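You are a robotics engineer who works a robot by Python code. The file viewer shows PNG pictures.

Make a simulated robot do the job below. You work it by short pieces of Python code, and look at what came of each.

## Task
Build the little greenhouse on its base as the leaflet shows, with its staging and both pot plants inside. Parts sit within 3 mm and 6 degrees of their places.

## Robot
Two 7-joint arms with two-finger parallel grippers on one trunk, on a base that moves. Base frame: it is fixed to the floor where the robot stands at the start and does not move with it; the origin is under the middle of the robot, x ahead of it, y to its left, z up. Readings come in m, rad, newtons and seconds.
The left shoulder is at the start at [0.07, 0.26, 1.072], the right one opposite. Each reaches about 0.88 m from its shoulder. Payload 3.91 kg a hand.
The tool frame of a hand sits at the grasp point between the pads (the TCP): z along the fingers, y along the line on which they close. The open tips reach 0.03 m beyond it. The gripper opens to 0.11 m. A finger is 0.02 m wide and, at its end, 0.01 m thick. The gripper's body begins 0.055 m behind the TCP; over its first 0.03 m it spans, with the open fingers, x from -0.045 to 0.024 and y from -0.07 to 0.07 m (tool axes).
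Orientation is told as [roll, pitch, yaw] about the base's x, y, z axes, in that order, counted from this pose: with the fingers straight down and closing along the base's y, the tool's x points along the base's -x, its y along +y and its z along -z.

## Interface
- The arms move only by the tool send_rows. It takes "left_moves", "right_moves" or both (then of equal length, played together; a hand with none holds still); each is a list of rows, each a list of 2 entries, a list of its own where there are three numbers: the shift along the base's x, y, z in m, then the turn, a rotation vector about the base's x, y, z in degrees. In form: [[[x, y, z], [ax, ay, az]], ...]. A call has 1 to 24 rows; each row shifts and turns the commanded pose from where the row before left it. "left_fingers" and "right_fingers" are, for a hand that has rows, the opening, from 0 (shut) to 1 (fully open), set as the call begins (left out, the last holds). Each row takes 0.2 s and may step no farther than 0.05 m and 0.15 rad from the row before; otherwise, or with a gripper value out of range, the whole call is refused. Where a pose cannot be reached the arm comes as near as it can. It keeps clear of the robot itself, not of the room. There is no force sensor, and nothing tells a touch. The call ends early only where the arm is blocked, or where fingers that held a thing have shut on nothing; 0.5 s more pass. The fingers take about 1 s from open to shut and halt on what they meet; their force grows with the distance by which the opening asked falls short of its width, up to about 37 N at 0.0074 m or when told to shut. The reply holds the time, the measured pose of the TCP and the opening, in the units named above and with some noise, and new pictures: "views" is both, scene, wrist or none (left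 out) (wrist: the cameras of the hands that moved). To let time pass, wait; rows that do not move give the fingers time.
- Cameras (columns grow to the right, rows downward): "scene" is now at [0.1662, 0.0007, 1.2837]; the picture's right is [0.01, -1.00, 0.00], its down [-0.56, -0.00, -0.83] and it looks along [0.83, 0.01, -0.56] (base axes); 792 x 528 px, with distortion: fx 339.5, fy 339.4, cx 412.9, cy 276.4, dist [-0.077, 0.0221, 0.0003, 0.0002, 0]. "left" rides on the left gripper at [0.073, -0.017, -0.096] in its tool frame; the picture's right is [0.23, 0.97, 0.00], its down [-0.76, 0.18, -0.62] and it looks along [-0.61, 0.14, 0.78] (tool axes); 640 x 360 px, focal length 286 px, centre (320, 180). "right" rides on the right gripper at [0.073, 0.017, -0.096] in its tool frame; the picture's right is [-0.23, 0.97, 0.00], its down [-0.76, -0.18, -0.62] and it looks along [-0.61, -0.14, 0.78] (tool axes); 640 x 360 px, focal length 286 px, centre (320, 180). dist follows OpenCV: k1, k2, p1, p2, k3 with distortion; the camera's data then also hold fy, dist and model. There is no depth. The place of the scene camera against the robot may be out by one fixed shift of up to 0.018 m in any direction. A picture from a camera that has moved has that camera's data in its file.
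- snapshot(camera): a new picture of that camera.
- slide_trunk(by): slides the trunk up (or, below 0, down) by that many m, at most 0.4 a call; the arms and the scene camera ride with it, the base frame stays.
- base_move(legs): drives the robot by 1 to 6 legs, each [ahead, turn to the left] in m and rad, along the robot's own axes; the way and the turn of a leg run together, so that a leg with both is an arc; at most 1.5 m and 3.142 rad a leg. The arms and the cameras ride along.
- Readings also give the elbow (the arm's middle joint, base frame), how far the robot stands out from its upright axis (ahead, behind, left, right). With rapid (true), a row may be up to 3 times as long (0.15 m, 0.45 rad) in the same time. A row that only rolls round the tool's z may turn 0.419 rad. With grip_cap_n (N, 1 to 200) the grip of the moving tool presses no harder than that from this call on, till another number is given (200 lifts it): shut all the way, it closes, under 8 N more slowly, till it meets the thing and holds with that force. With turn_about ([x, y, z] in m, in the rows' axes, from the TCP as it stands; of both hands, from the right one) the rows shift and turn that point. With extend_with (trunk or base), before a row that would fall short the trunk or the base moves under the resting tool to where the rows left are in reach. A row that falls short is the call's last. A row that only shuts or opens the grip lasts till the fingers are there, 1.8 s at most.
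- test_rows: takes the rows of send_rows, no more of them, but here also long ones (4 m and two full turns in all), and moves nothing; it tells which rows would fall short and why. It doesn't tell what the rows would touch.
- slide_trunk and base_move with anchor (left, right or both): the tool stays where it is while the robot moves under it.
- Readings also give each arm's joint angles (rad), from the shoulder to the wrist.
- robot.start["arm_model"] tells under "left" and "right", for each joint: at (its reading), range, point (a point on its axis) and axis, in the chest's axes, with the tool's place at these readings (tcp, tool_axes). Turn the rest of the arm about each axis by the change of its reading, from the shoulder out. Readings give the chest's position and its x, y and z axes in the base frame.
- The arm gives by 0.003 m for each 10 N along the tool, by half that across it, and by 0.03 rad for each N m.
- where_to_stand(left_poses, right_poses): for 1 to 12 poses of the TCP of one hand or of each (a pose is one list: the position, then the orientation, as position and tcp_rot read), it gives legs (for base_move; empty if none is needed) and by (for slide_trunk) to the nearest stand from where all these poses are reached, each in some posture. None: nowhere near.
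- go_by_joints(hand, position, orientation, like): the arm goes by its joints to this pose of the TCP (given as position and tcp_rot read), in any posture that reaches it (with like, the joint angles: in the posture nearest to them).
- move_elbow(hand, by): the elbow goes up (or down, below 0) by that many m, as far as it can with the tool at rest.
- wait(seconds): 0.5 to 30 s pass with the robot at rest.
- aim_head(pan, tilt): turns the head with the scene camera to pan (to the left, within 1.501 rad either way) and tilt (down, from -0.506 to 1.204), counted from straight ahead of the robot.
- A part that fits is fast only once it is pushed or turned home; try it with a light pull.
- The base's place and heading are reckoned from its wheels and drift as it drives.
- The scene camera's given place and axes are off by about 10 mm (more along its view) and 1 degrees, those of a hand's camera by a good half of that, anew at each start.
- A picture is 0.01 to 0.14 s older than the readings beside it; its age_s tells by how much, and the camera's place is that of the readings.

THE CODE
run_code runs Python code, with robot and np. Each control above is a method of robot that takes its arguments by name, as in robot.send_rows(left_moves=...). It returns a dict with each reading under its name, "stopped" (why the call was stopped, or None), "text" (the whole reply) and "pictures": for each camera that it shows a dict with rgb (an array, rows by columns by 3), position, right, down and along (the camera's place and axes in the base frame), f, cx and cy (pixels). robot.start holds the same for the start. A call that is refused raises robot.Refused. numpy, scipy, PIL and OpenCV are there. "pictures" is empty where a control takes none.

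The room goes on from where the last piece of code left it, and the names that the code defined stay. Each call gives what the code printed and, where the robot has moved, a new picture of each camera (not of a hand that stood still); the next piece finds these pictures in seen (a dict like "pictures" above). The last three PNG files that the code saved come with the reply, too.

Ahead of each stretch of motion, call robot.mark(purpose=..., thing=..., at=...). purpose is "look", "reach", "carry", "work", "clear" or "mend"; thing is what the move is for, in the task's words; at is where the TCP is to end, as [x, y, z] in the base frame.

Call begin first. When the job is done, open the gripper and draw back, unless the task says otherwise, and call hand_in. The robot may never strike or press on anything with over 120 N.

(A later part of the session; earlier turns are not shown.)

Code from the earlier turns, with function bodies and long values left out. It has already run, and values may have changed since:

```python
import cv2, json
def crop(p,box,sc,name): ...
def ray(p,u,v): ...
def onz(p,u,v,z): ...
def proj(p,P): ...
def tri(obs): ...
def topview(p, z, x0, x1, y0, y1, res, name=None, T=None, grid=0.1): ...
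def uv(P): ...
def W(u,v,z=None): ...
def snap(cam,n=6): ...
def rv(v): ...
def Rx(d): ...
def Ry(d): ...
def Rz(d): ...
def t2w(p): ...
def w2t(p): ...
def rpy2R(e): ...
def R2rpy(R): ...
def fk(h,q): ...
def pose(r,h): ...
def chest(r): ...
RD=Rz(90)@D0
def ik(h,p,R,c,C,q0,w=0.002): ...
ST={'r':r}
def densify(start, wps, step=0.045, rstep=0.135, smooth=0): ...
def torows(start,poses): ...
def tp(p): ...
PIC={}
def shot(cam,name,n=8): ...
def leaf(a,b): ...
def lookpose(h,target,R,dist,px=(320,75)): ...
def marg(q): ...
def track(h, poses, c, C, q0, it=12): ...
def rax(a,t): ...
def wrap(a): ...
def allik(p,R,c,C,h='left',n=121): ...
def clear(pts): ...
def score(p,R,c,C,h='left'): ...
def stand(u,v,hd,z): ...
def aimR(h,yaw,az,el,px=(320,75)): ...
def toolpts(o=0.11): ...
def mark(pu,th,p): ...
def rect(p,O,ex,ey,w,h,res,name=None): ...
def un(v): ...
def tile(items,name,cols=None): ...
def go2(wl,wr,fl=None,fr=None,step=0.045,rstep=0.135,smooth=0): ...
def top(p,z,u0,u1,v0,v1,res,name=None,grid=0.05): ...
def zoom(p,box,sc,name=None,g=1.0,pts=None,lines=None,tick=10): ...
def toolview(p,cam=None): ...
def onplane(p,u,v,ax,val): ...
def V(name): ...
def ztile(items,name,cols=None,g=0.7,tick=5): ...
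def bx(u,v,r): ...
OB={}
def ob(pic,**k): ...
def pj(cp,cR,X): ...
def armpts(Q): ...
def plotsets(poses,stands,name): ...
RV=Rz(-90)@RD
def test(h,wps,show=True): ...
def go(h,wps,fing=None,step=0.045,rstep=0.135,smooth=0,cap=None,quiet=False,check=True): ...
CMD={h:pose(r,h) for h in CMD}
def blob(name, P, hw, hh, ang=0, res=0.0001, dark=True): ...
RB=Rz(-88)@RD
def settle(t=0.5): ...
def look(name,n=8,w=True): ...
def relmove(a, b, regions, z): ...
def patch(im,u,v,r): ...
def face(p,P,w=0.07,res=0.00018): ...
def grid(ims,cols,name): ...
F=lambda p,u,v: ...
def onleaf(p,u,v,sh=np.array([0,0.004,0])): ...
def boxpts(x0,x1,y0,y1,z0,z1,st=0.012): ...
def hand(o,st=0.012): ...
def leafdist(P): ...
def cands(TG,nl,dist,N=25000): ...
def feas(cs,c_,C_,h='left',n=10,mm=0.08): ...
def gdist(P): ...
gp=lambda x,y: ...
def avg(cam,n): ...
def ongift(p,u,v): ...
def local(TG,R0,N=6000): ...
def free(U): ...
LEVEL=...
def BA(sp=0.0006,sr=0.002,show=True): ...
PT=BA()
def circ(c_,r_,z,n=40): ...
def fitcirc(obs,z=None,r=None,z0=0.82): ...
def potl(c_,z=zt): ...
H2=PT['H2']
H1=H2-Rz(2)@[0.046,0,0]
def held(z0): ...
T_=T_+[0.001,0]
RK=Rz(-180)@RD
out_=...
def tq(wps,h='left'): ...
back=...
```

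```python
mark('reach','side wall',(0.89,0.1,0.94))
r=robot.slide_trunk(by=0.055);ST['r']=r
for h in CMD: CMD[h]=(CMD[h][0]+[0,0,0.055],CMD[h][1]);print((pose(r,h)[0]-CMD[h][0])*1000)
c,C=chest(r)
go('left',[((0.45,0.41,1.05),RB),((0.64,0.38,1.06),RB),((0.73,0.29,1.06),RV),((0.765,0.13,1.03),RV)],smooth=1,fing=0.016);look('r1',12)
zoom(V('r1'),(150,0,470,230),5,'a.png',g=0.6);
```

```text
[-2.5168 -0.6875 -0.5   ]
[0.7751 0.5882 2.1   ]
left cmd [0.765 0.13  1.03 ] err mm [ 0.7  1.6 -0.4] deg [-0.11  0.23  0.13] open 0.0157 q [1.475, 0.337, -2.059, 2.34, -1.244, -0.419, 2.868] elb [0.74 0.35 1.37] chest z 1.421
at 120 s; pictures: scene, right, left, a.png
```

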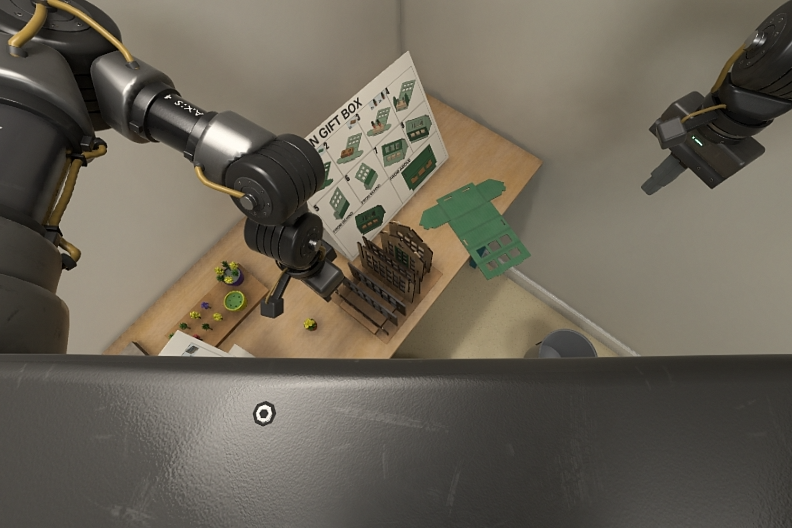

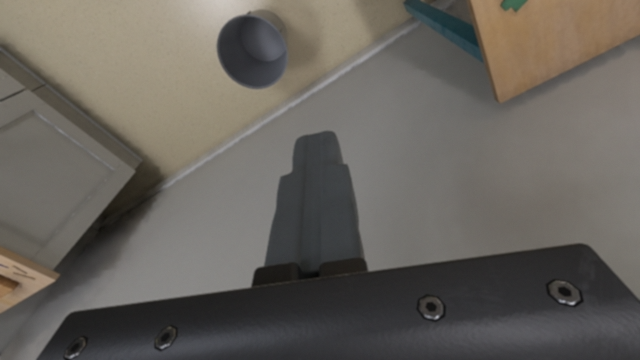

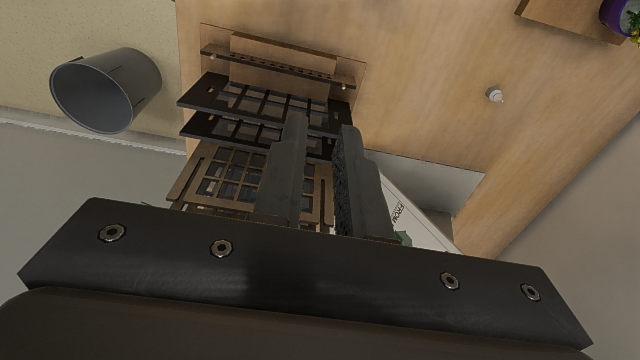

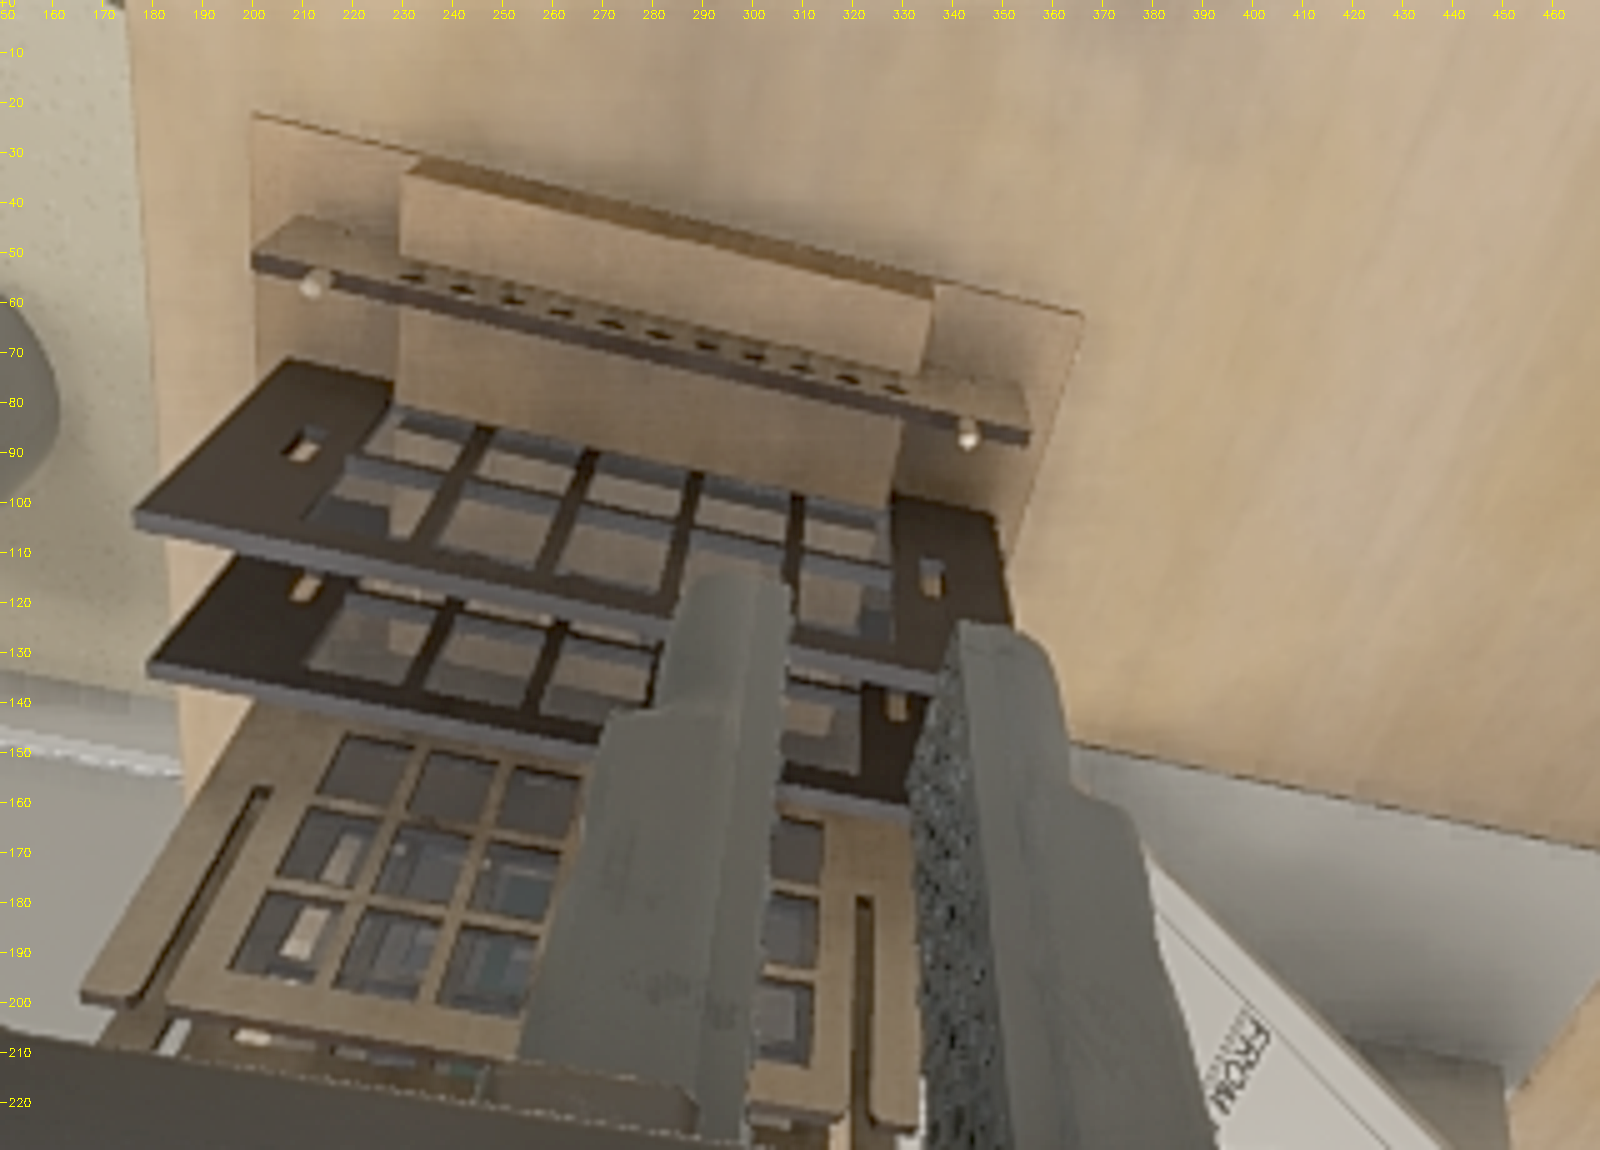

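```python
go('left',[((0.885,0.165,1.04),RK)]);look('r2',12)
zoom(V('r2'),(150,0,500,230),4.6,'a.png',g=0.6);
```

```text
left cmd [0.885 0.165 1.04 ] err mm [-1.3  0.3 -1.4] deg [ 0.06  0.17 -0.23] open 0.0157 q [1.557, 0.262, -2.033, 1.92, -1.134, -0.166, 0.962] elb [0.76 0.34 1.41] chest z 1.4261
at 124 s; pictures: scene, left, a.png
```

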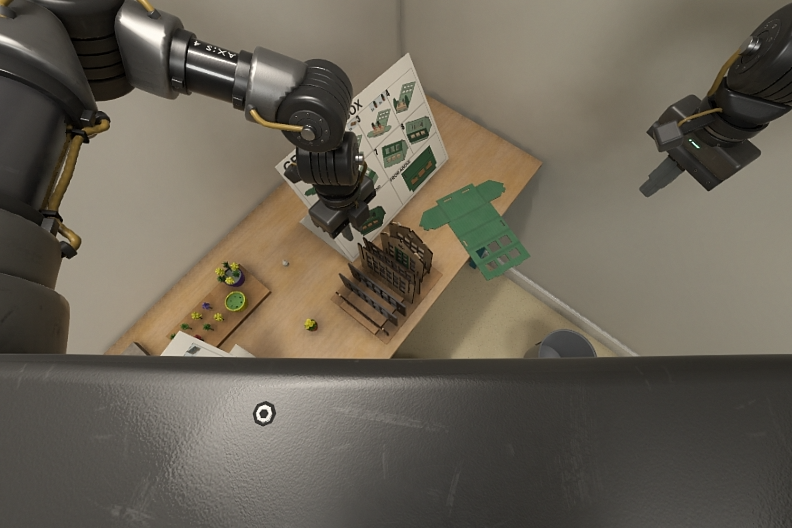

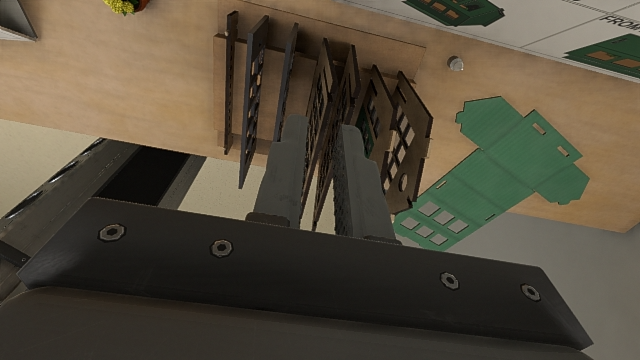

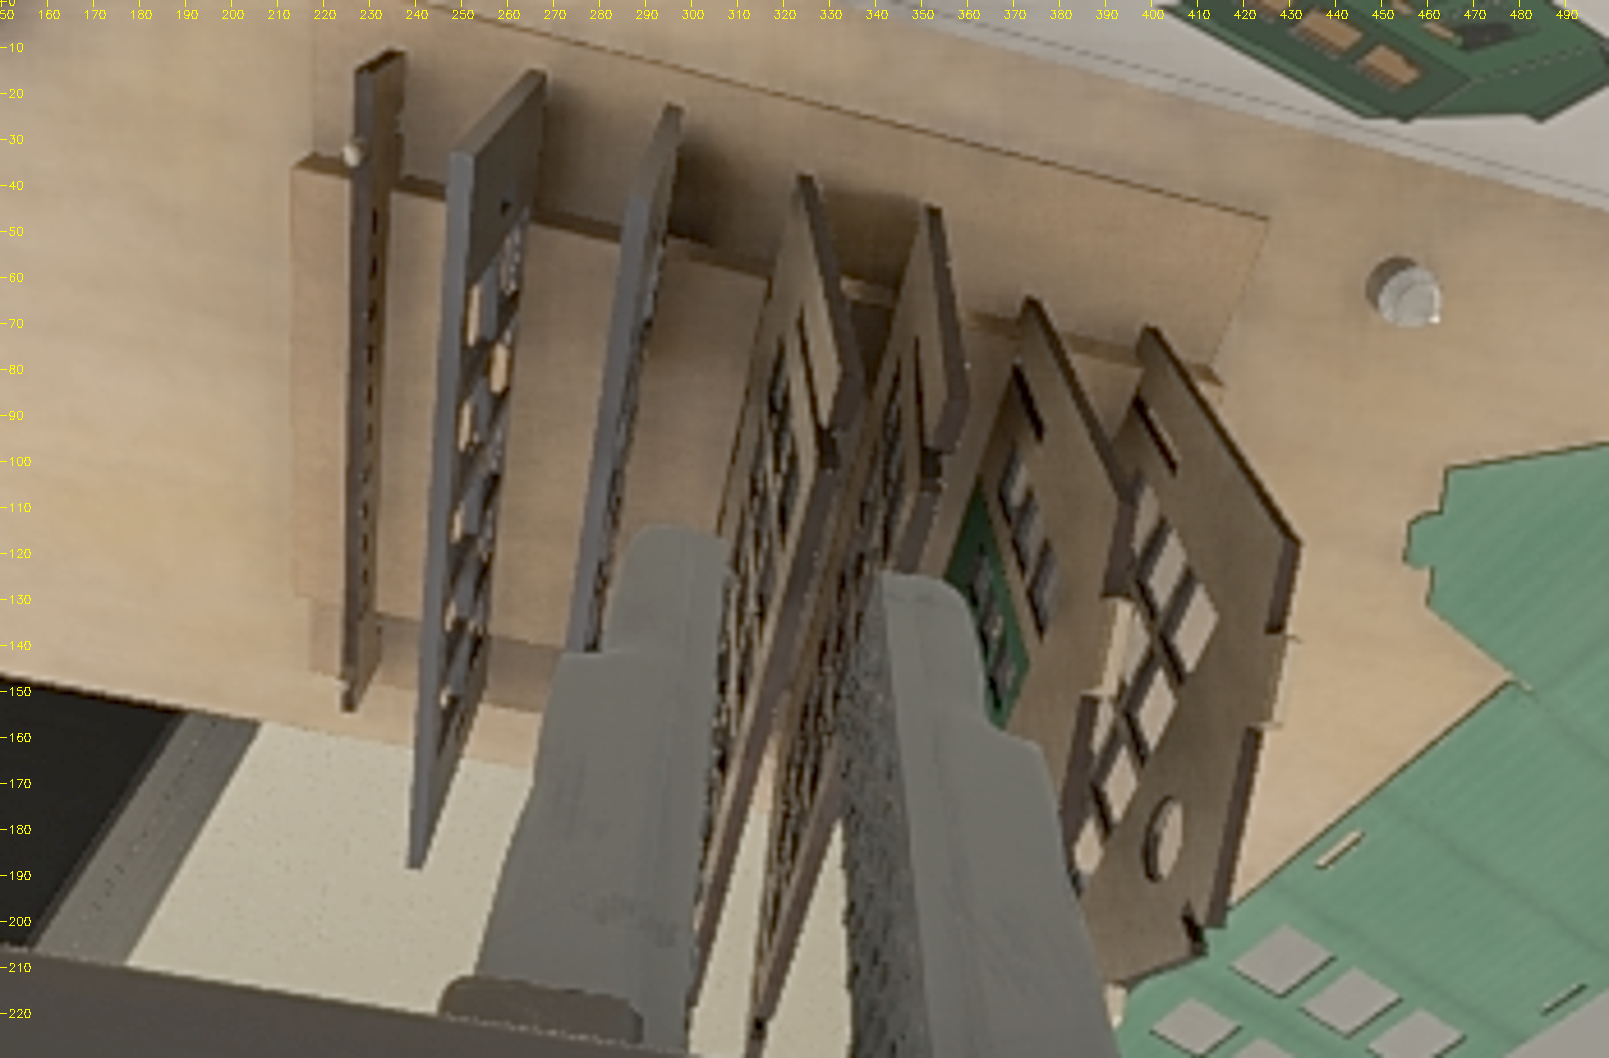

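```python
ob('r1',peg1=(211.7,56.6),peg2=(342.9,87.2),rg1=(199.5,51.5),rg2=(354.8,86.8),blk1=(229.8,34),blk2=(336.3,59.3),plt1=(199.8,22.5),rf1a=(176.3,103))
ob('r2',peg2=(226,33.2),peg1=(223.8,149),rg2=(228.3,14.8),rg1=(225.2,154.3),blk2=(212.5,36.3),blk1=(213.6,129),plt1=(217.2,145.3),rf1a=(239.8,188.5))
LEVEL+= [['peg1','peg2'],['rg1','rg2'],['blk1','blk2']]
PT.update(BA())
for n in('peg1','peg2','rg1','rg2','blk1','blk2','plt1','rf1a','NL','NR','FL','FR','Tmm'): print(n,PT[n])
ztile([(V('r2'),(310,30,370,120),9),(V('r2'),(290,140,350,230),9),(V('r1'),(160,135,220,225),9)],'a.png',g=0.55)
ztile([(V('r1'),(300,150,345,235),9),(V('s1'),(185,0,255,55),12)],'b.png',g=0.55)
```

```text
b15 [ 0.32 -1.19  0.07] [0.02 0.03 0.04] maxres 0.59
b2 [-0.33 -0.17 -0.52] [-0.01 -0.03  0.  ] maxres 0.66
b3 [ 1.23 -0.25  1.62] [-0.01 -0.03  0.07] maxres 0.33
b5 [-0.02  0.42 -0.12] [-0.    0.02 -0.02] maxres 0.23
b8 [-0.8   0.53 -0.52] [ 0.05  0.03 -0.02] maxres 0.42
b9 [ 0.16  0.2  -0.47] [0.02 0.02 0.  ] maxres 0.32
p1 [0.   0.15 1.13] [-0.03 -0.22 -0.1 ] maxres 0.52
p2 [ 0.03 -0.56  1.06] [-0.08 -0.06 -0.03] maxres 0.62
p7 [ 0.13  0.14 -0.89] [ 0.01  0.05 -0.  ] maxres 0.36
r1 [-0.34  0.48  0.52] [0.04 0.04 0.03] maxres 0.79
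r2 [ 0.34 -0.48 -0.52] [-0.01 -0.08  0.01] maxres 0.52
s1 [ 0.42 -0.34 -0.15] [-0.   -0.01 -0.01] maxres 0.19
s2 [ 0.66  1.53 -0.06] [ 0.01 -0.   -0.  ] maxres 0.19
s3 [-1.09 -1.15  0.2 ] [-0.01  0.    0.01] maxres 0.08
cam [ 0.14  2.28 -4.82] +- [0.58 0.46 1.01] [0.66 0.05 0.67] +- [0.14 0.16 0.14] fing [0.5524 0.8804 0.1308]
peg1 [0.7917 0.0261 0.8385]
peg2 [0.7924 0.1594 0.8385]
rg1 [0.7918 0.012  0.8301]
rg2 [0.7921 0.1735 0.83  ]
blk1 [0.7729 0.0377 0.8163]
blk2 [0.773  0.1478 0.8163]
plt1 [0.7728 0.0031 0.8004]
rf1a [0.8231 0.0091 0.8867]
NL [0.2638 0.3528 0.8179]
NR [0.3364 0.3551 0.8179]
FL [0.26   0.449  0.8179]
FR [0.332  0.451  0.8179]
Tmm [0.2108 0.3243 0.8002]
at 124 s; pictures: a.png, b.png
```

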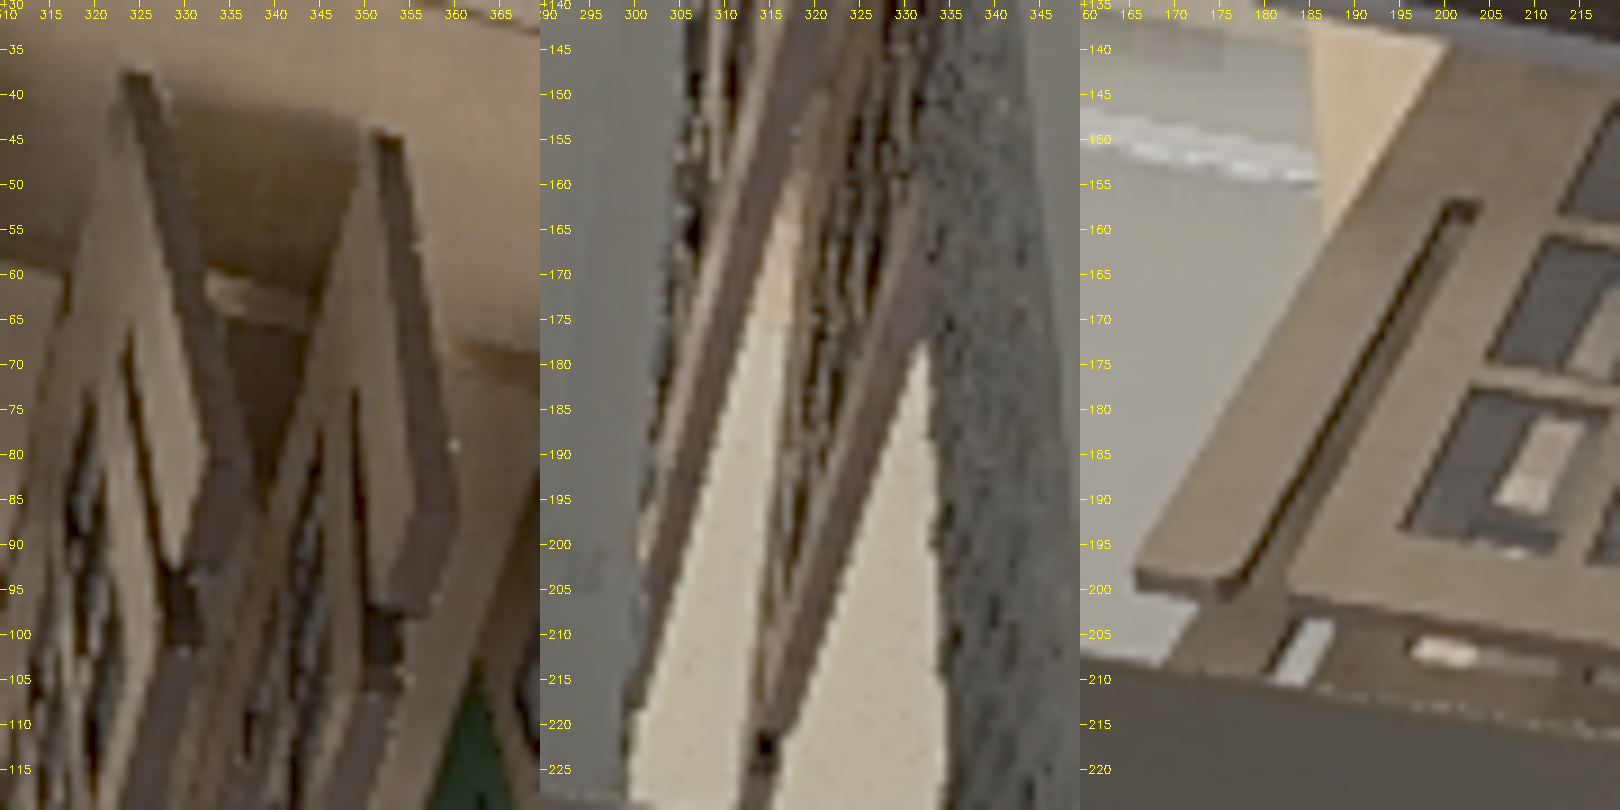

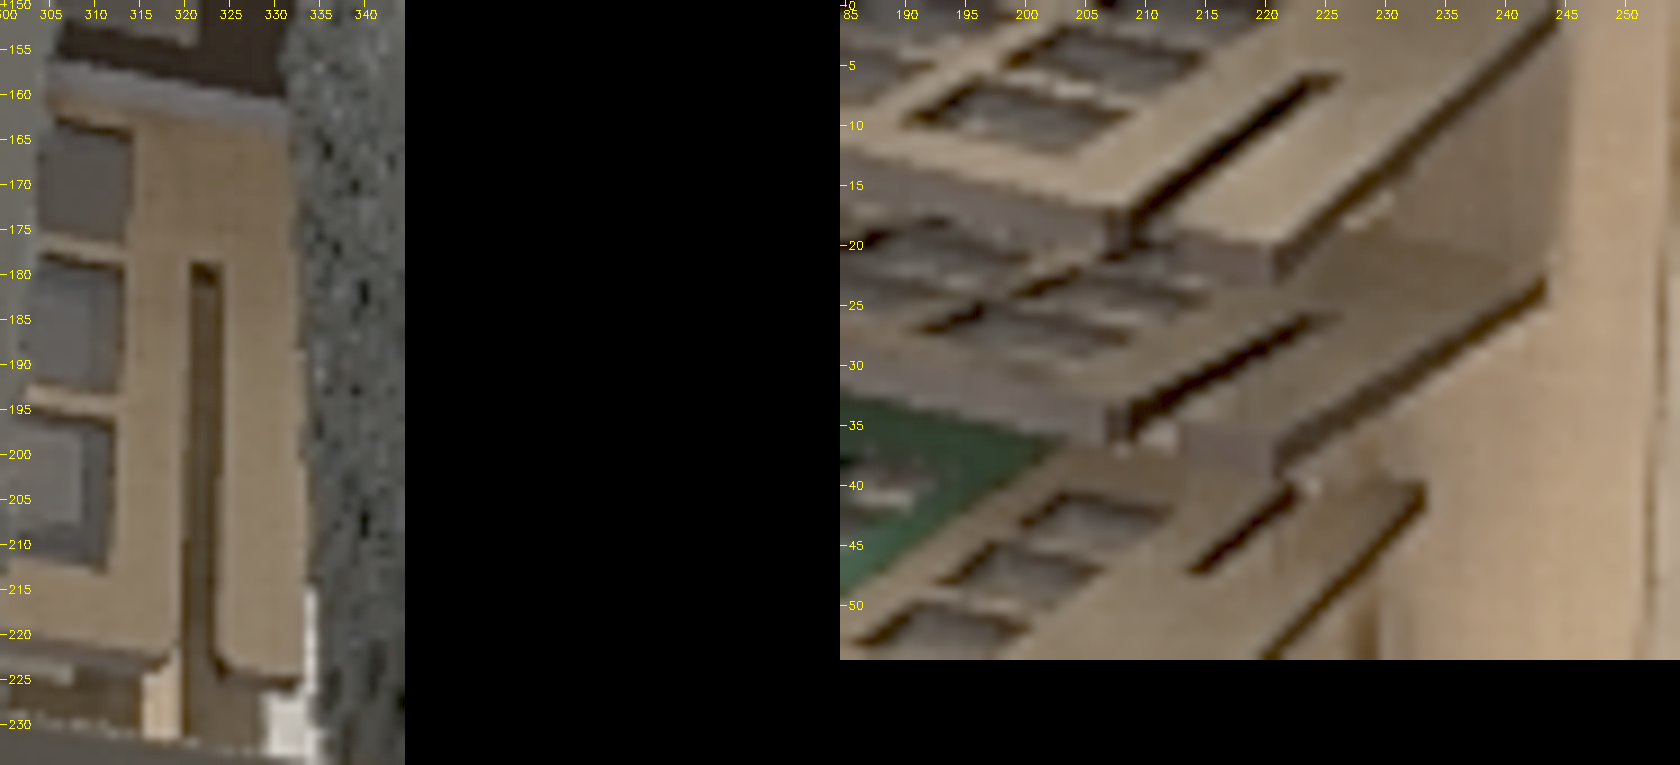

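```python
ob('r2',w1t=(335,80.5),w1b=(324.5,37.5),w2t=(358,86.3),w2b=(352.3,44.3),w1s=(323.2,67.5),w2s=(348.7,73),g1e=(395,108.5),g2e=(430.5,117.5),g1b=(373.3,64.3),g2b=(399.3,70.8),fin2=(461.3,69.3),plt3=(425,47.3))
ob('r1',w1t=(332.7,225.4),w1s=(322.2,178.5))
ob('s1',w1t=(220.7,21.7),w2t=(220.7,38),w2b=(243.3,23.2),w1s=(224.3,5.6),w2s=(224,25.7),g1b=(233,40.7),g2b=(232.3,60),g1e=(212,64.5),g2e=(212,87),fin2=(242.7,100),plt3=(250,75))
PT.update(BA(show=False))
for n in('w1t','w1b','w1s','w2t','w2b','w2s','g1e','g1b','g2e','g2b','fin2','plt3'): print(n,PT[n],tri([(V(k),*OB[n][k]) for k in OB[n]])[1])
zw=PT['w1t'][2]
print('w1 far',onz(V('r1'),165.5,198.7,zw),'mid',onz(V('r2'),311.6,170,zw),'w2',onz(V('r2'),321.5,200,zw))
def side(p,u,v0,v1,z0,z1,res,lean=0,g=0.6):
    im=rect(p,np.array([u,v0,z0]),np.array([0,1.,0]),np.array([np.tan(np.radians(lean)),0,1.]),v1-v0,z1-z0,res);im=(255*(im/255.)**g).astype('u1').copy()
    for gz in np.arange(np.ceil(z0*100)/100,z1,0.01):
        r_=int(round((z1-gz)/res));cv2.putText(im,'%.2f'%gz,(2,r_+4),0,0.4,(255,255,0),1)
        for gv in np.arange(np.ceil(v0*100)/100,v1,0.01): cv2.circle(im,(int(round((gv-v0)/res)),r_),1,(0,255,255),-1)
    for gv in np.arange(np.ceil(v0*50)/50,v1,0.02): cv2.putText(im,'%.2f'%gv,(int(round((gv-v0)/res))-14,12),0,0.4,(255,255,0),1)
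    return im
grid([side(V('r1'),0.8195,-0.01,0.19,0.79,0.9,0.00025,1),side(V('r1'),0.8765,-0.01,0.19,0.80,0.94,0.00025,2),side(V('r2'),0.9640,-0.01,0.19,0.80,0.98,0.00025,0),side(V('s1'),0.935,-0.01,0.19,0.80,0.98,0.00025,0)],2,'a.png')
```

```text
cam [ 0.28  2.06 -4.61] +- [0.52 0.4  0.98] [ 0.59 -0.04  0.64] +- [0.12 0.13 0.14] fing [0.553  0.8632 0.1381]
w1t [0.8937 0.1711 0.938 ] [0.0002, 0.0002, 0.0004]
Traceback (most recent call last):
  File "code80", line 6, in <module>
    for n in('w1t','w1b','w1s','w2t','w2b','w2s','g1e','g1b','g2e','g2b','fin2','plt3'): print(n,PT[n],tri([(V(k),*OB[n][k]) for k in OB[n]])[1])
                                                                                                 ~~^^^
KeyError: 'w1b'
at 124 s; pictures: none, as the robot has not moved
```

```python
for n in('w1t','w1s','w2t','w2b','w2s','g1e','g1b','g2e','g2b','fin2','plt3'): print(n,PT[n],tri([(V(k),*OB[n][k]) for k in OB[n]])[1])
zw=PT['w1t'][2]
print('w1 far',onz(V('r1'),165.5,198.7,zw),'mid',onz(V('r2'),311.6,170,zw),'w2',onz(V('r2'),321.5,200,zw),'w1b',onplane(V('r2'),324.5,37.5,1,0.171))
def side(p,u,v0,v1,z0,z1,res,lean=0,g=0.6):
    im=rect(p,np.array([u,v0,z0]),np.array([0,1.,0]),np.array([np.tan(np.radians(lean)),0,1.]),v1-v0,z1-z0,res);im=(255*(im/255.)**g).astype('u1').copy()
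    for gz in np.arange(np.ceil(z0*100)/100,z1,0.01):
        r_=int(round((z1-gz)/res));cv2.putText(im,'%.2f'%gz,(2,r_+4),0,0.4,(255,255,0),1)
        for gv in np.arange(np.ceil(v0*100)/100,v1,0.01): cv2.circle(im,(int(round((gv-v0)/res)),r_),1,(0,255,255),-1)
    for gv in np.arange(np.ceil(v0*50)/50,v1,0.02): cv2.putText(im,'%.2f'%gv,(int(round((gv-v0)/res))-14,12),0,0.4,(255,255,0),1)
    return im
grid([side(V('r1'),0.8205,-0.01,0.19,0.79,0.9,0.00025,0.3),side(V('r1'),0.8805,-0.01,0.19,0.80,0.95,0.00025,4.6),side(V('r2'),0.97,-0.01,0.19,0.80,0.99,0.00025,0),side(V('s1'),0.94,-0.01,0.19,0.80,0.99,0.00025,0)],2,'a.png')
```

```text
w1t [0.8937 0.1711 0.938 ] [0.0002, 0.0002, 0.0004]
w1s [0.888  0.1588 0.8739] [0.0002, 0.0001, 0.0003]
w2t [0.9103 0.1715 0.9402] [0.0003, 0.0003]
w2b [0.9174 0.1699 0.8088] [0.0002, 0.0002]
w2s [0.9132 0.1567 0.8661] [0.0006, 0.0006]
g1e [0.9428 0.1608 0.9384] [0.0002, 0.0002]
g1b [0.9498 0.1513 0.7935] [0.0003, 0.0003]
g2e [0.9715 0.1601 0.9391] [0.0, 0.0]
g2b [1.0161 0.1248 0.6881] [0.0001, 0.0001]
fin2 [1.0269 0.1787 0.8418] [0.0008, 0.0008]
plt3 [0.9851 0.1883 0.8339] [0.0, 0.0]
w1 far [0.8941 0.0135 0.938 ] mid [0.8933 0.0905 0.938 ] w2 [0.9096 0.0578 0.938 ] w1b [0.8865 0.171  0.8136]
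at 124 s; pictures: a.png
```

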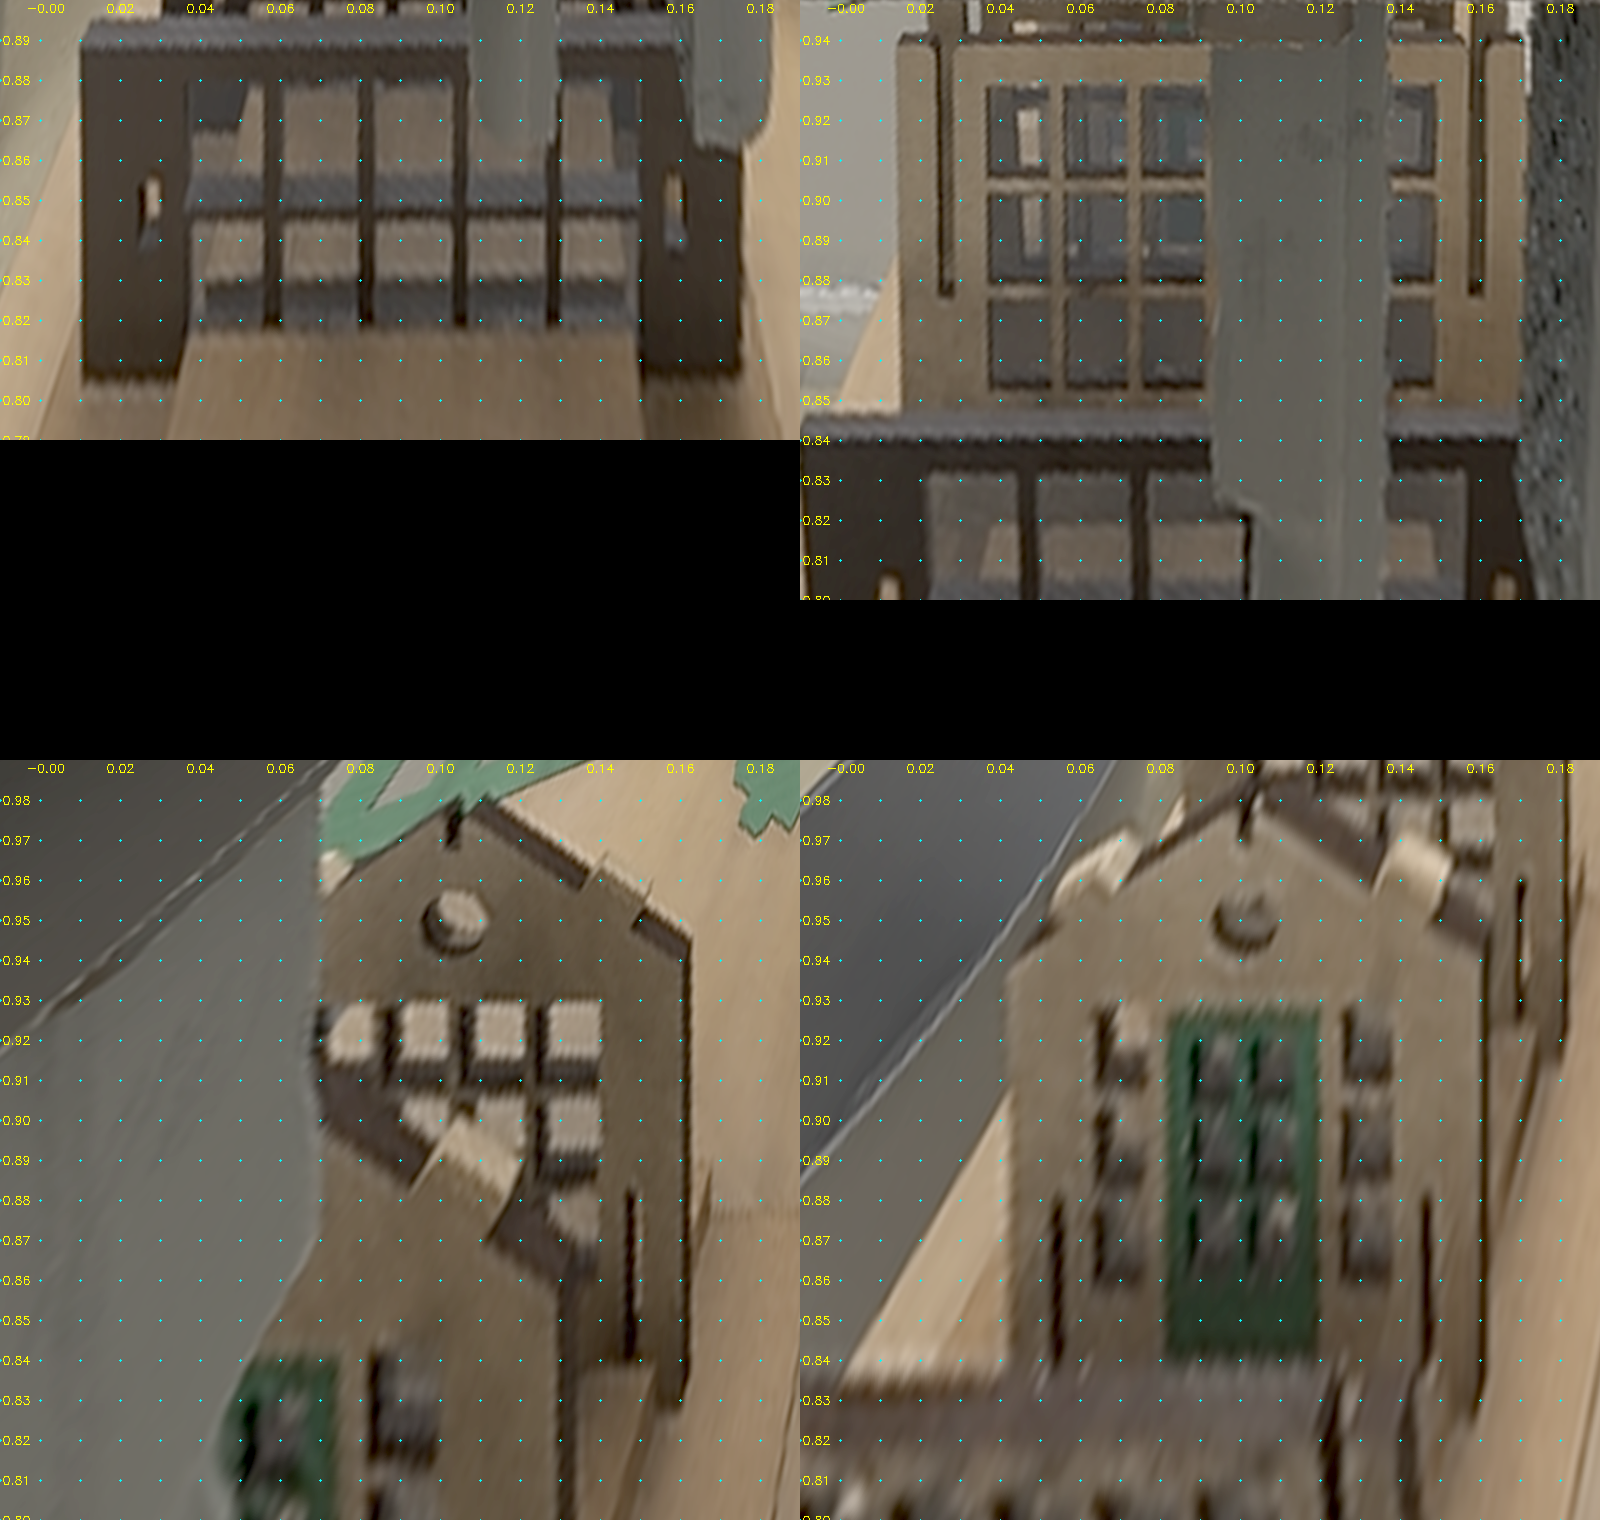

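```python
for n in('g1b','g2b','plt3'): OB.pop(n)
mark('reach','side wall',(0.886,0.0923,0.948))
go('left',[((0.886,0.10,1.0),RK),((0.886,0.0923,0.976),RK)],fing=0.022,step=0.03,smooth=1);look('r3')
def fingers(pose_,o,dz=0):
    L=[]
    for sy in(-1,1):
        P=np.array([[x,sy*(o/2+y),0.03+dz] for x,y in((-0.01,0),(0.01,0),(0.01,0.01),(-0.01,0.01),(-0.01,0))]);L.append(pose_[0]+P@pose_[1].T)
    return L
zoom(V('r3'),(240,0,440,230),5,'a.png',g=0.55,lines=[fingers(CMD['left'],0.022,0.008),[[(0.8937,0.171,zw),(0.8937,0.0135,zw)],[(0.910,0.171,zw),(0.910,0.0135,zw)]]]);
```

```text
left cmd [0.886  0.0923 0.976 ] err mm [ 0.3 -4.1 -1.4] deg [ 0.17  0.29 -0.23] open 0.0228 q [1.391, 0.082, -2.061, 1.826, -1.122, -0.295, 1.058] elb [0.8  0.28 1.34] chest z 1.426
at 126 s; pictures: scene, left, a.png
```

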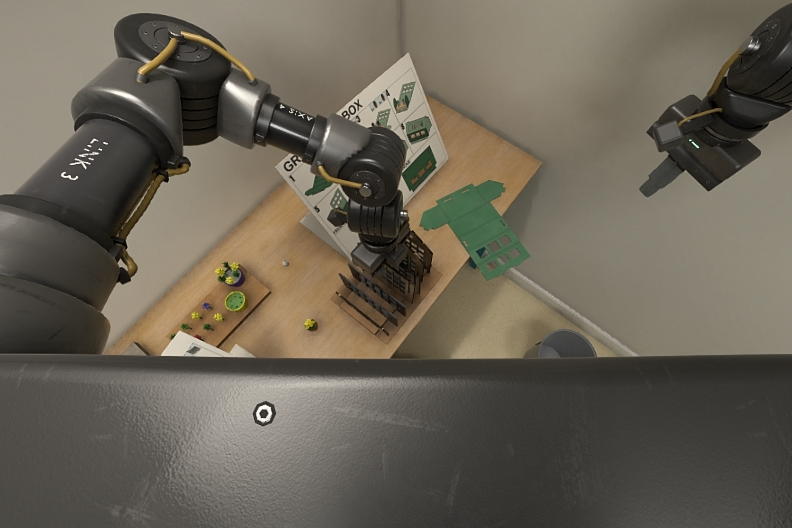

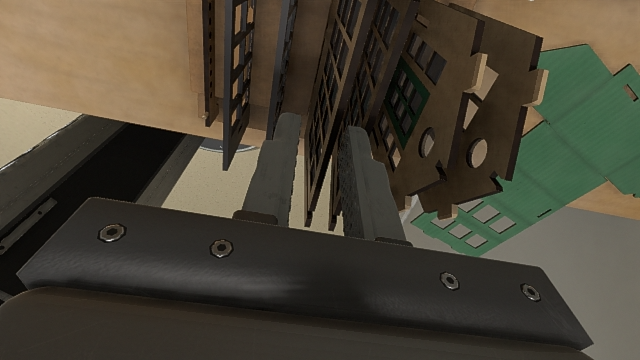

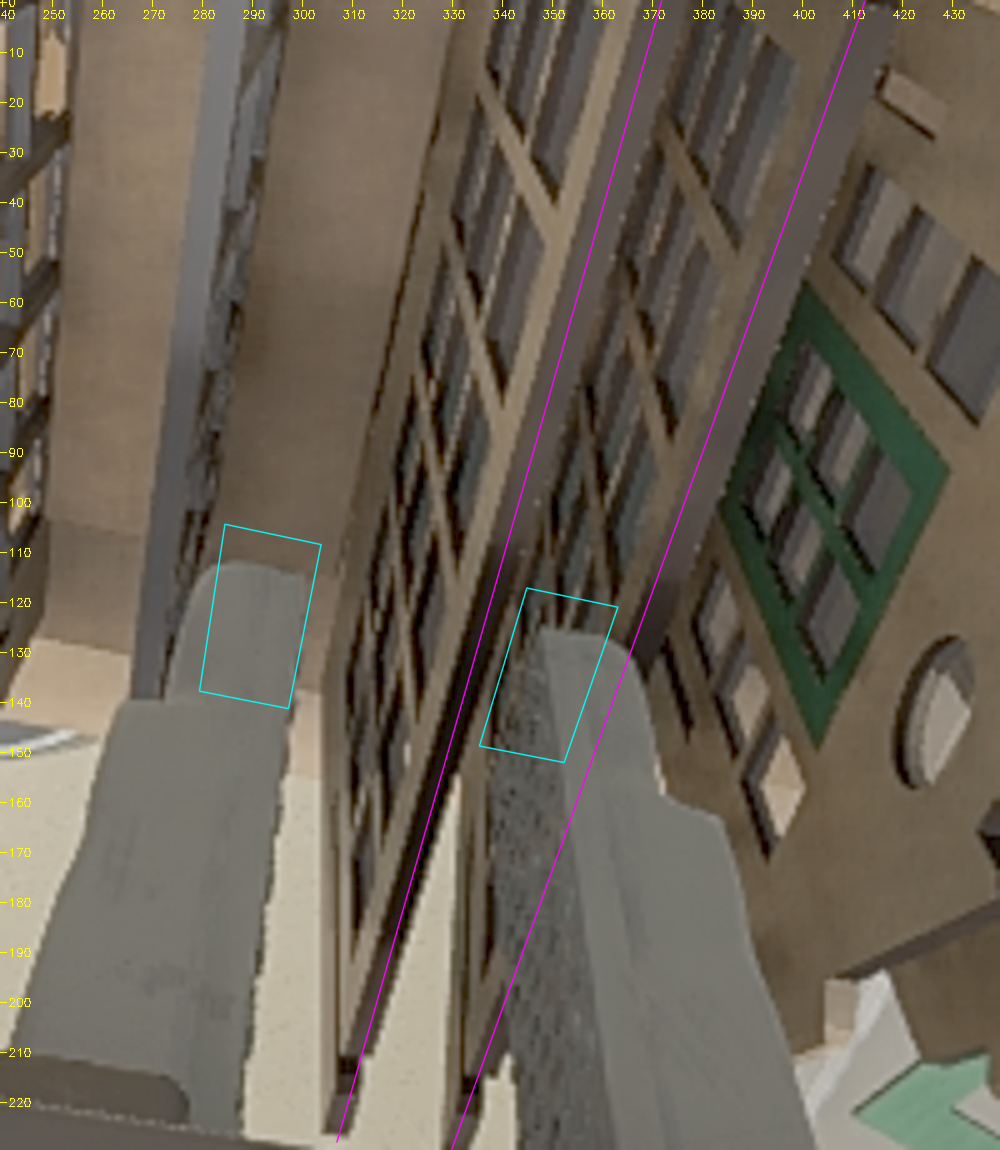

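```python
G=np.array([0.886,0.0935,0.946])
go('left',[(G,RK)],step=0.01)
go('left',[(G,RK)],fing=0.0,cap=25);shot('left','r4')
mark('carry','side wall',(0.296,0.45,0.951))
go('left',[(G+[0,0,0.02],RK),(G+[0,0,0.114],RK)],step=0.02);look('r5',12);shot('scene','sc8')
ztile([(V('r4'),(240,0,400,230),5),(V('r5'),(240,0,400,230),5)],'a.png',g=0.55,tick=10)
```

```text
left cmd [0.886  0.0935 0.946 ] err mm [ 0.6 -2.2 -2.6] deg [ 0.06  0.17 -0.23] open 0.0228 q [1.346, 0.075, -2.107, 1.749, -1.061, -0.314, 0.991] elb [0.8  0.28 1.33] chest z 1.4258
left cmd [0.886  0.0935 0.946 ] err mm [ 0.6 -2.7 -2.1] deg [ 0.17  0.29 -0.23] open 0.0033 q [1.346, 0.073, -2.105, 1.749, -1.065, -0.312, 0.993] elb [0.8  0.27 1.33] chest z 1.4258
left cmd [0.886  0.0935 1.06  ] err mm [-1.3 -0.2 -1. ] deg [ 0.06  0.06 -0.11] open 0.0034 q [1.569, 0.108, -1.976, 2.002, -1.201, -0.168, 1.199] elb [0.81 0.29 1.41] chest z 1.4252
at 130 s; pictures: scene, left, a.png
```

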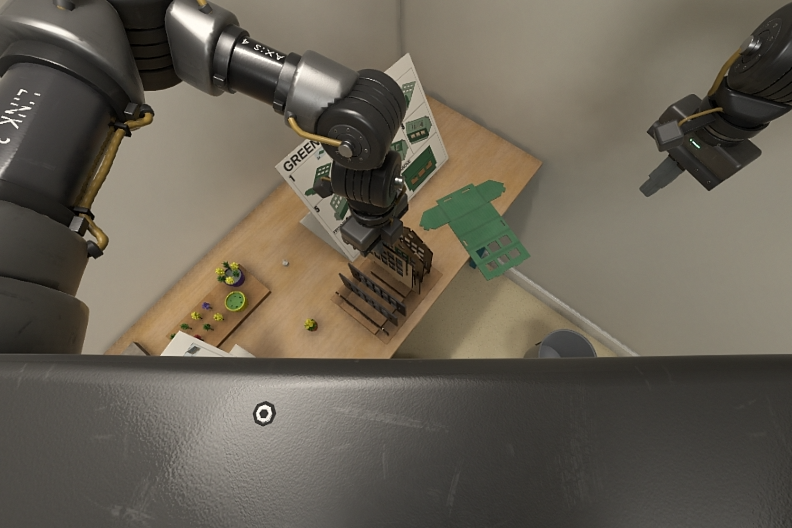

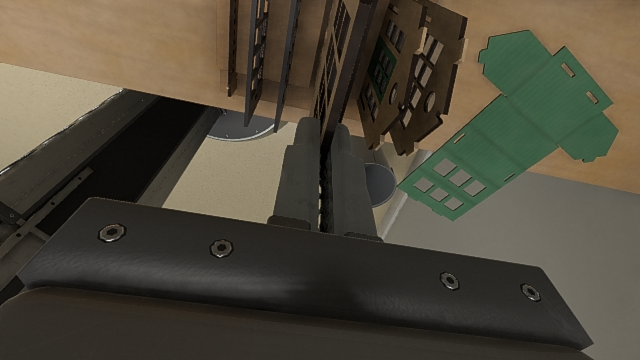

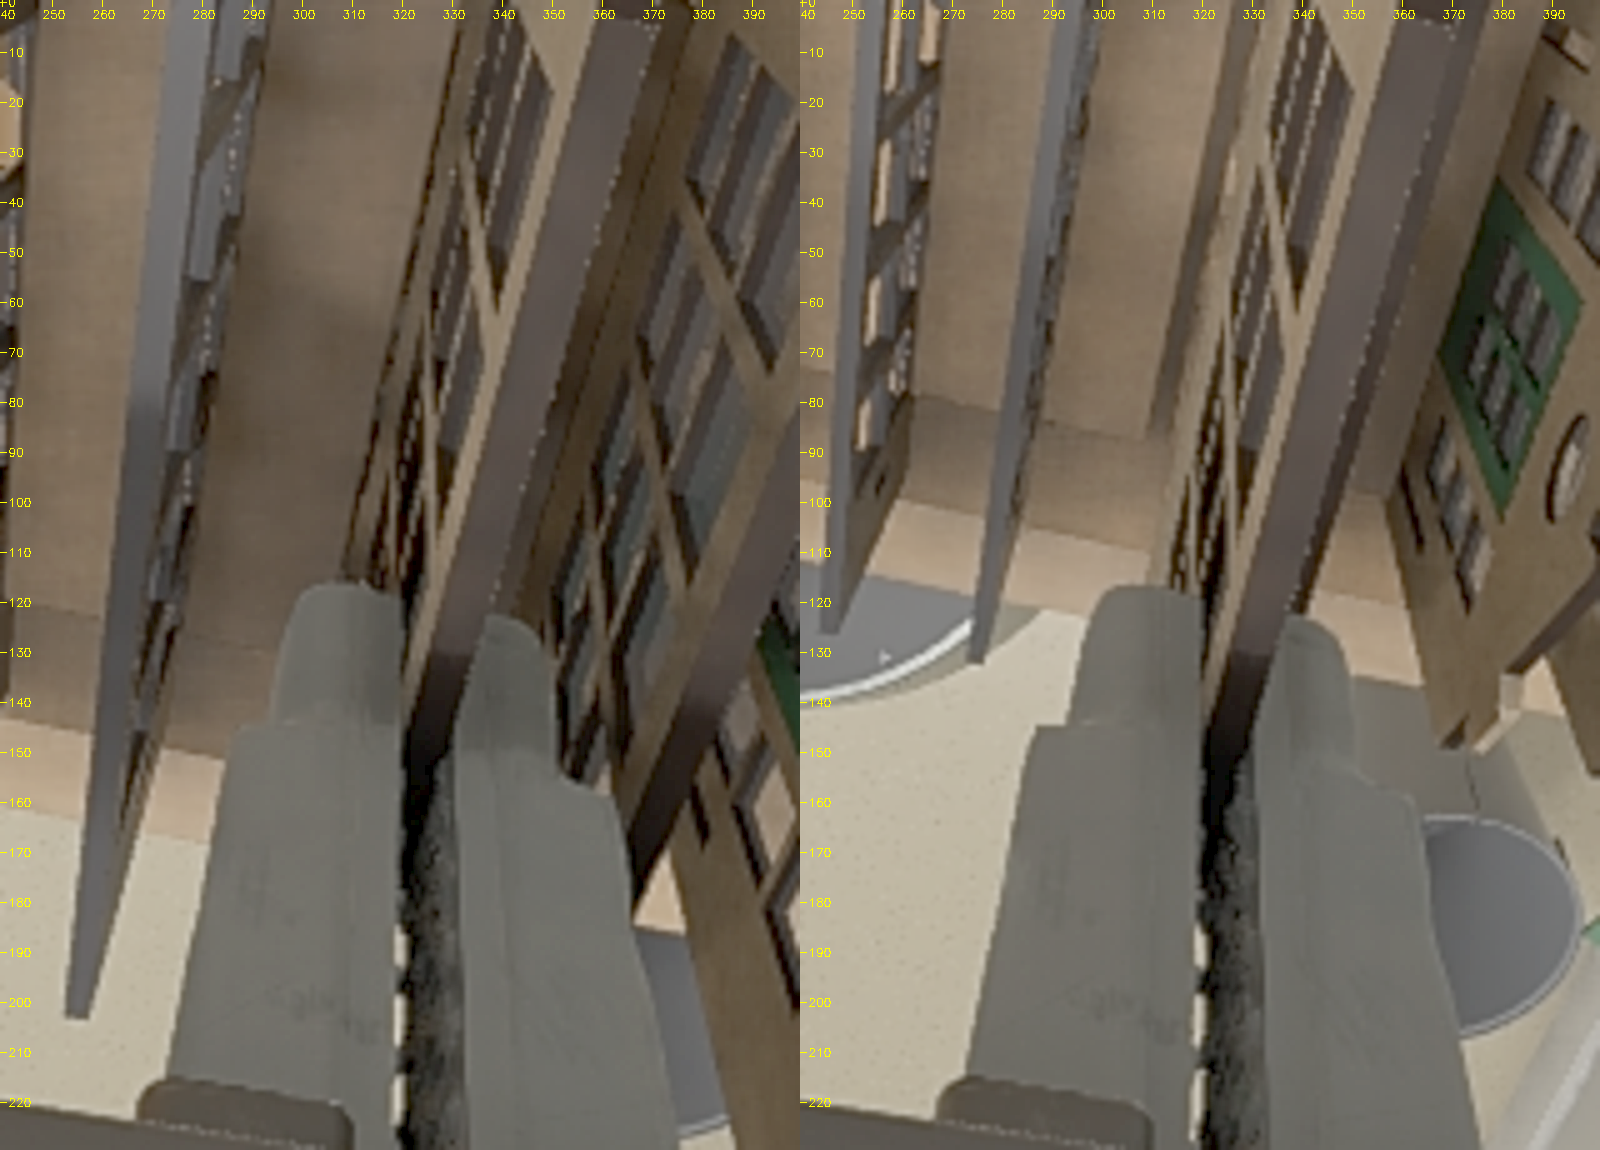

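```python
BOX={'rack':(0.772,0.995,0.003,0.183,0.8,0.817),'ridge':(0.789,0.795,0.012,0.174,0.8,0.84),'roof1':(0.819,0.827,0.009,0.176,0.8,0.888),'roof2':(0.85,0.858,0.009,0.176,0.8,0.888),'wall2':(0.906,0.924,0.013,0.172,0.8,0.94),'gab1':(0.94,0.955,0.03,0.155,0.8,0.975),'gab2':(0.97,0.987,0.03,0.155,0.8,0.975),
 'ypot':(0.68,0.715,0.16,0.2,0.8,0.86),'stems':(0.455,0.60,0.32,0.445,0.8,0.875),'bowl':(0.59,0.655,0.335,0.40,0.8,0.86),'vase':(0.615,0.70,0.37,0.46,0.8,0.91),'fin1':(0.76,0.785,0.335,0.36,0.8,0.835),'wall':(-1,2,0.527,0.7,0,2),'table':(-0.5,1.45,-0.01,0.527,0.7,0.801),'base':(0.205,0.405,0.323,0.482,0.8,0.818),'stag':(0.243,0.353,0.402,0.442,0.8,0.86),'pots':(0.26,0.337,0.406,0.438,0.8,0.897),'pink':(0.05,0.095,0.335,0.375,0.8,0.86),'stair':(-0.5,-0.055,0.33,0.53,0.8,1.05)}
def dists(P,skip=()):
    d={k:np.linalg.norm(np.clip(np.maximum(np.array(b[0::2])-P,P-np.array(b[1::2])),0,None),axis=1).min() for k,b in BOX.items() if k not in skip}
    d['leaf']=leafdist(P);d['gift']=gdist(P);return d
def pathclear(wps,o=0.004,part=None,skip=(),smooth=1,start=None):
    st=start or CMD['left'];P=hand(o,0.015) if part is None else np.r_[hand(o,0.015),part];best={}
    for p,R in densify(st,densify(st,wps,smooth=smooth),0.01,0.05):
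        for k,d in dists(p+P@R.T,skip).items():
            if d<best.get(k,(9,))[0]: best[k]=(d,p)
    for k,(d,p) in sorted(best.items(),key=lambda x:x[1][0])[:4]: print('  clear',k,round(d*1000,1),'at',p.round(3))
    return min(d for d,p in best.values())
def inhand(name,y=-0.002,x0=-0.09,x1=0.09,z0=-0.01,z1=0.19,res=0.00025,g=0.55):
    tv=toolview(PIC[name]);im=rect(tv,np.array([x0,y,z1]),np.array([1.,0,0]),np.array([0,0,-1.]),x1-x0,z1-z0,res);im=(255*(im/255.)**g).astype('u1').copy()
    for gz in np.arange(np.ceil(z0*100)/100,z1,0.01):
        r_=int(round((gz-z0)/res));cv2.putText(im,'%.2f'%gz,(2,r_+4),0,0.4,(255,255,0),1)
        for gx in np.arange(np.ceil(x0*100)/100,x1,0.01): cv2.circle(im,(int(round((gx-x0)/res)),r_),1,(0,255,255),-1)
    for gx in np.arange(np.ceil(x0*50)/50,x1,0.02): cv2.putText(im,'%.2f'%gx,(int(round((gx-x0)/res))-14,12),0,0.4,(255,255,0),1)
    return im
grid([inhand('r5',x0=-0.05,x1=0.07,z1=0.16,res=0.00015)],1,'a.png')
WALL=boxpts(-0.079,0.079,-0.002,0.002,0.008,0.141)
FC=(PT['FL']+PT['FR'])/2;NC=(PT['NL']+PT['NR'])/2;print(FC,NC)
carry=[((0.80,0.15,1.07),Rz(-165)@RD),((0.73,0.31,1.075),Rz(-115)@RD),((0.62,0.40,1.075),RB),((0.40,0.43,1.07),RB)]
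wp=carry+[((0.31,0.45,1.06),RB),((0.296,0.451,1.02),RB)]
pathclear(wp,part=WALL);test('left',wp+[((0.296,0.45,0.94),RB)])
```

```text
[0.2961 0.4501 0.818 ] [0.3001 0.3541 0.818 ]
  clear pots 7.8 at [0.307 0.449 1.036]
  clear wall 14.5 at [0.296 0.451 1.02 ]
  clear stag 19.8 at [0.296 0.451 1.02 ]
  clear vase 22.2 at [0.54  0.411 1.073]
every row is in reach
at 130 s; pictures: scene, a.png
```

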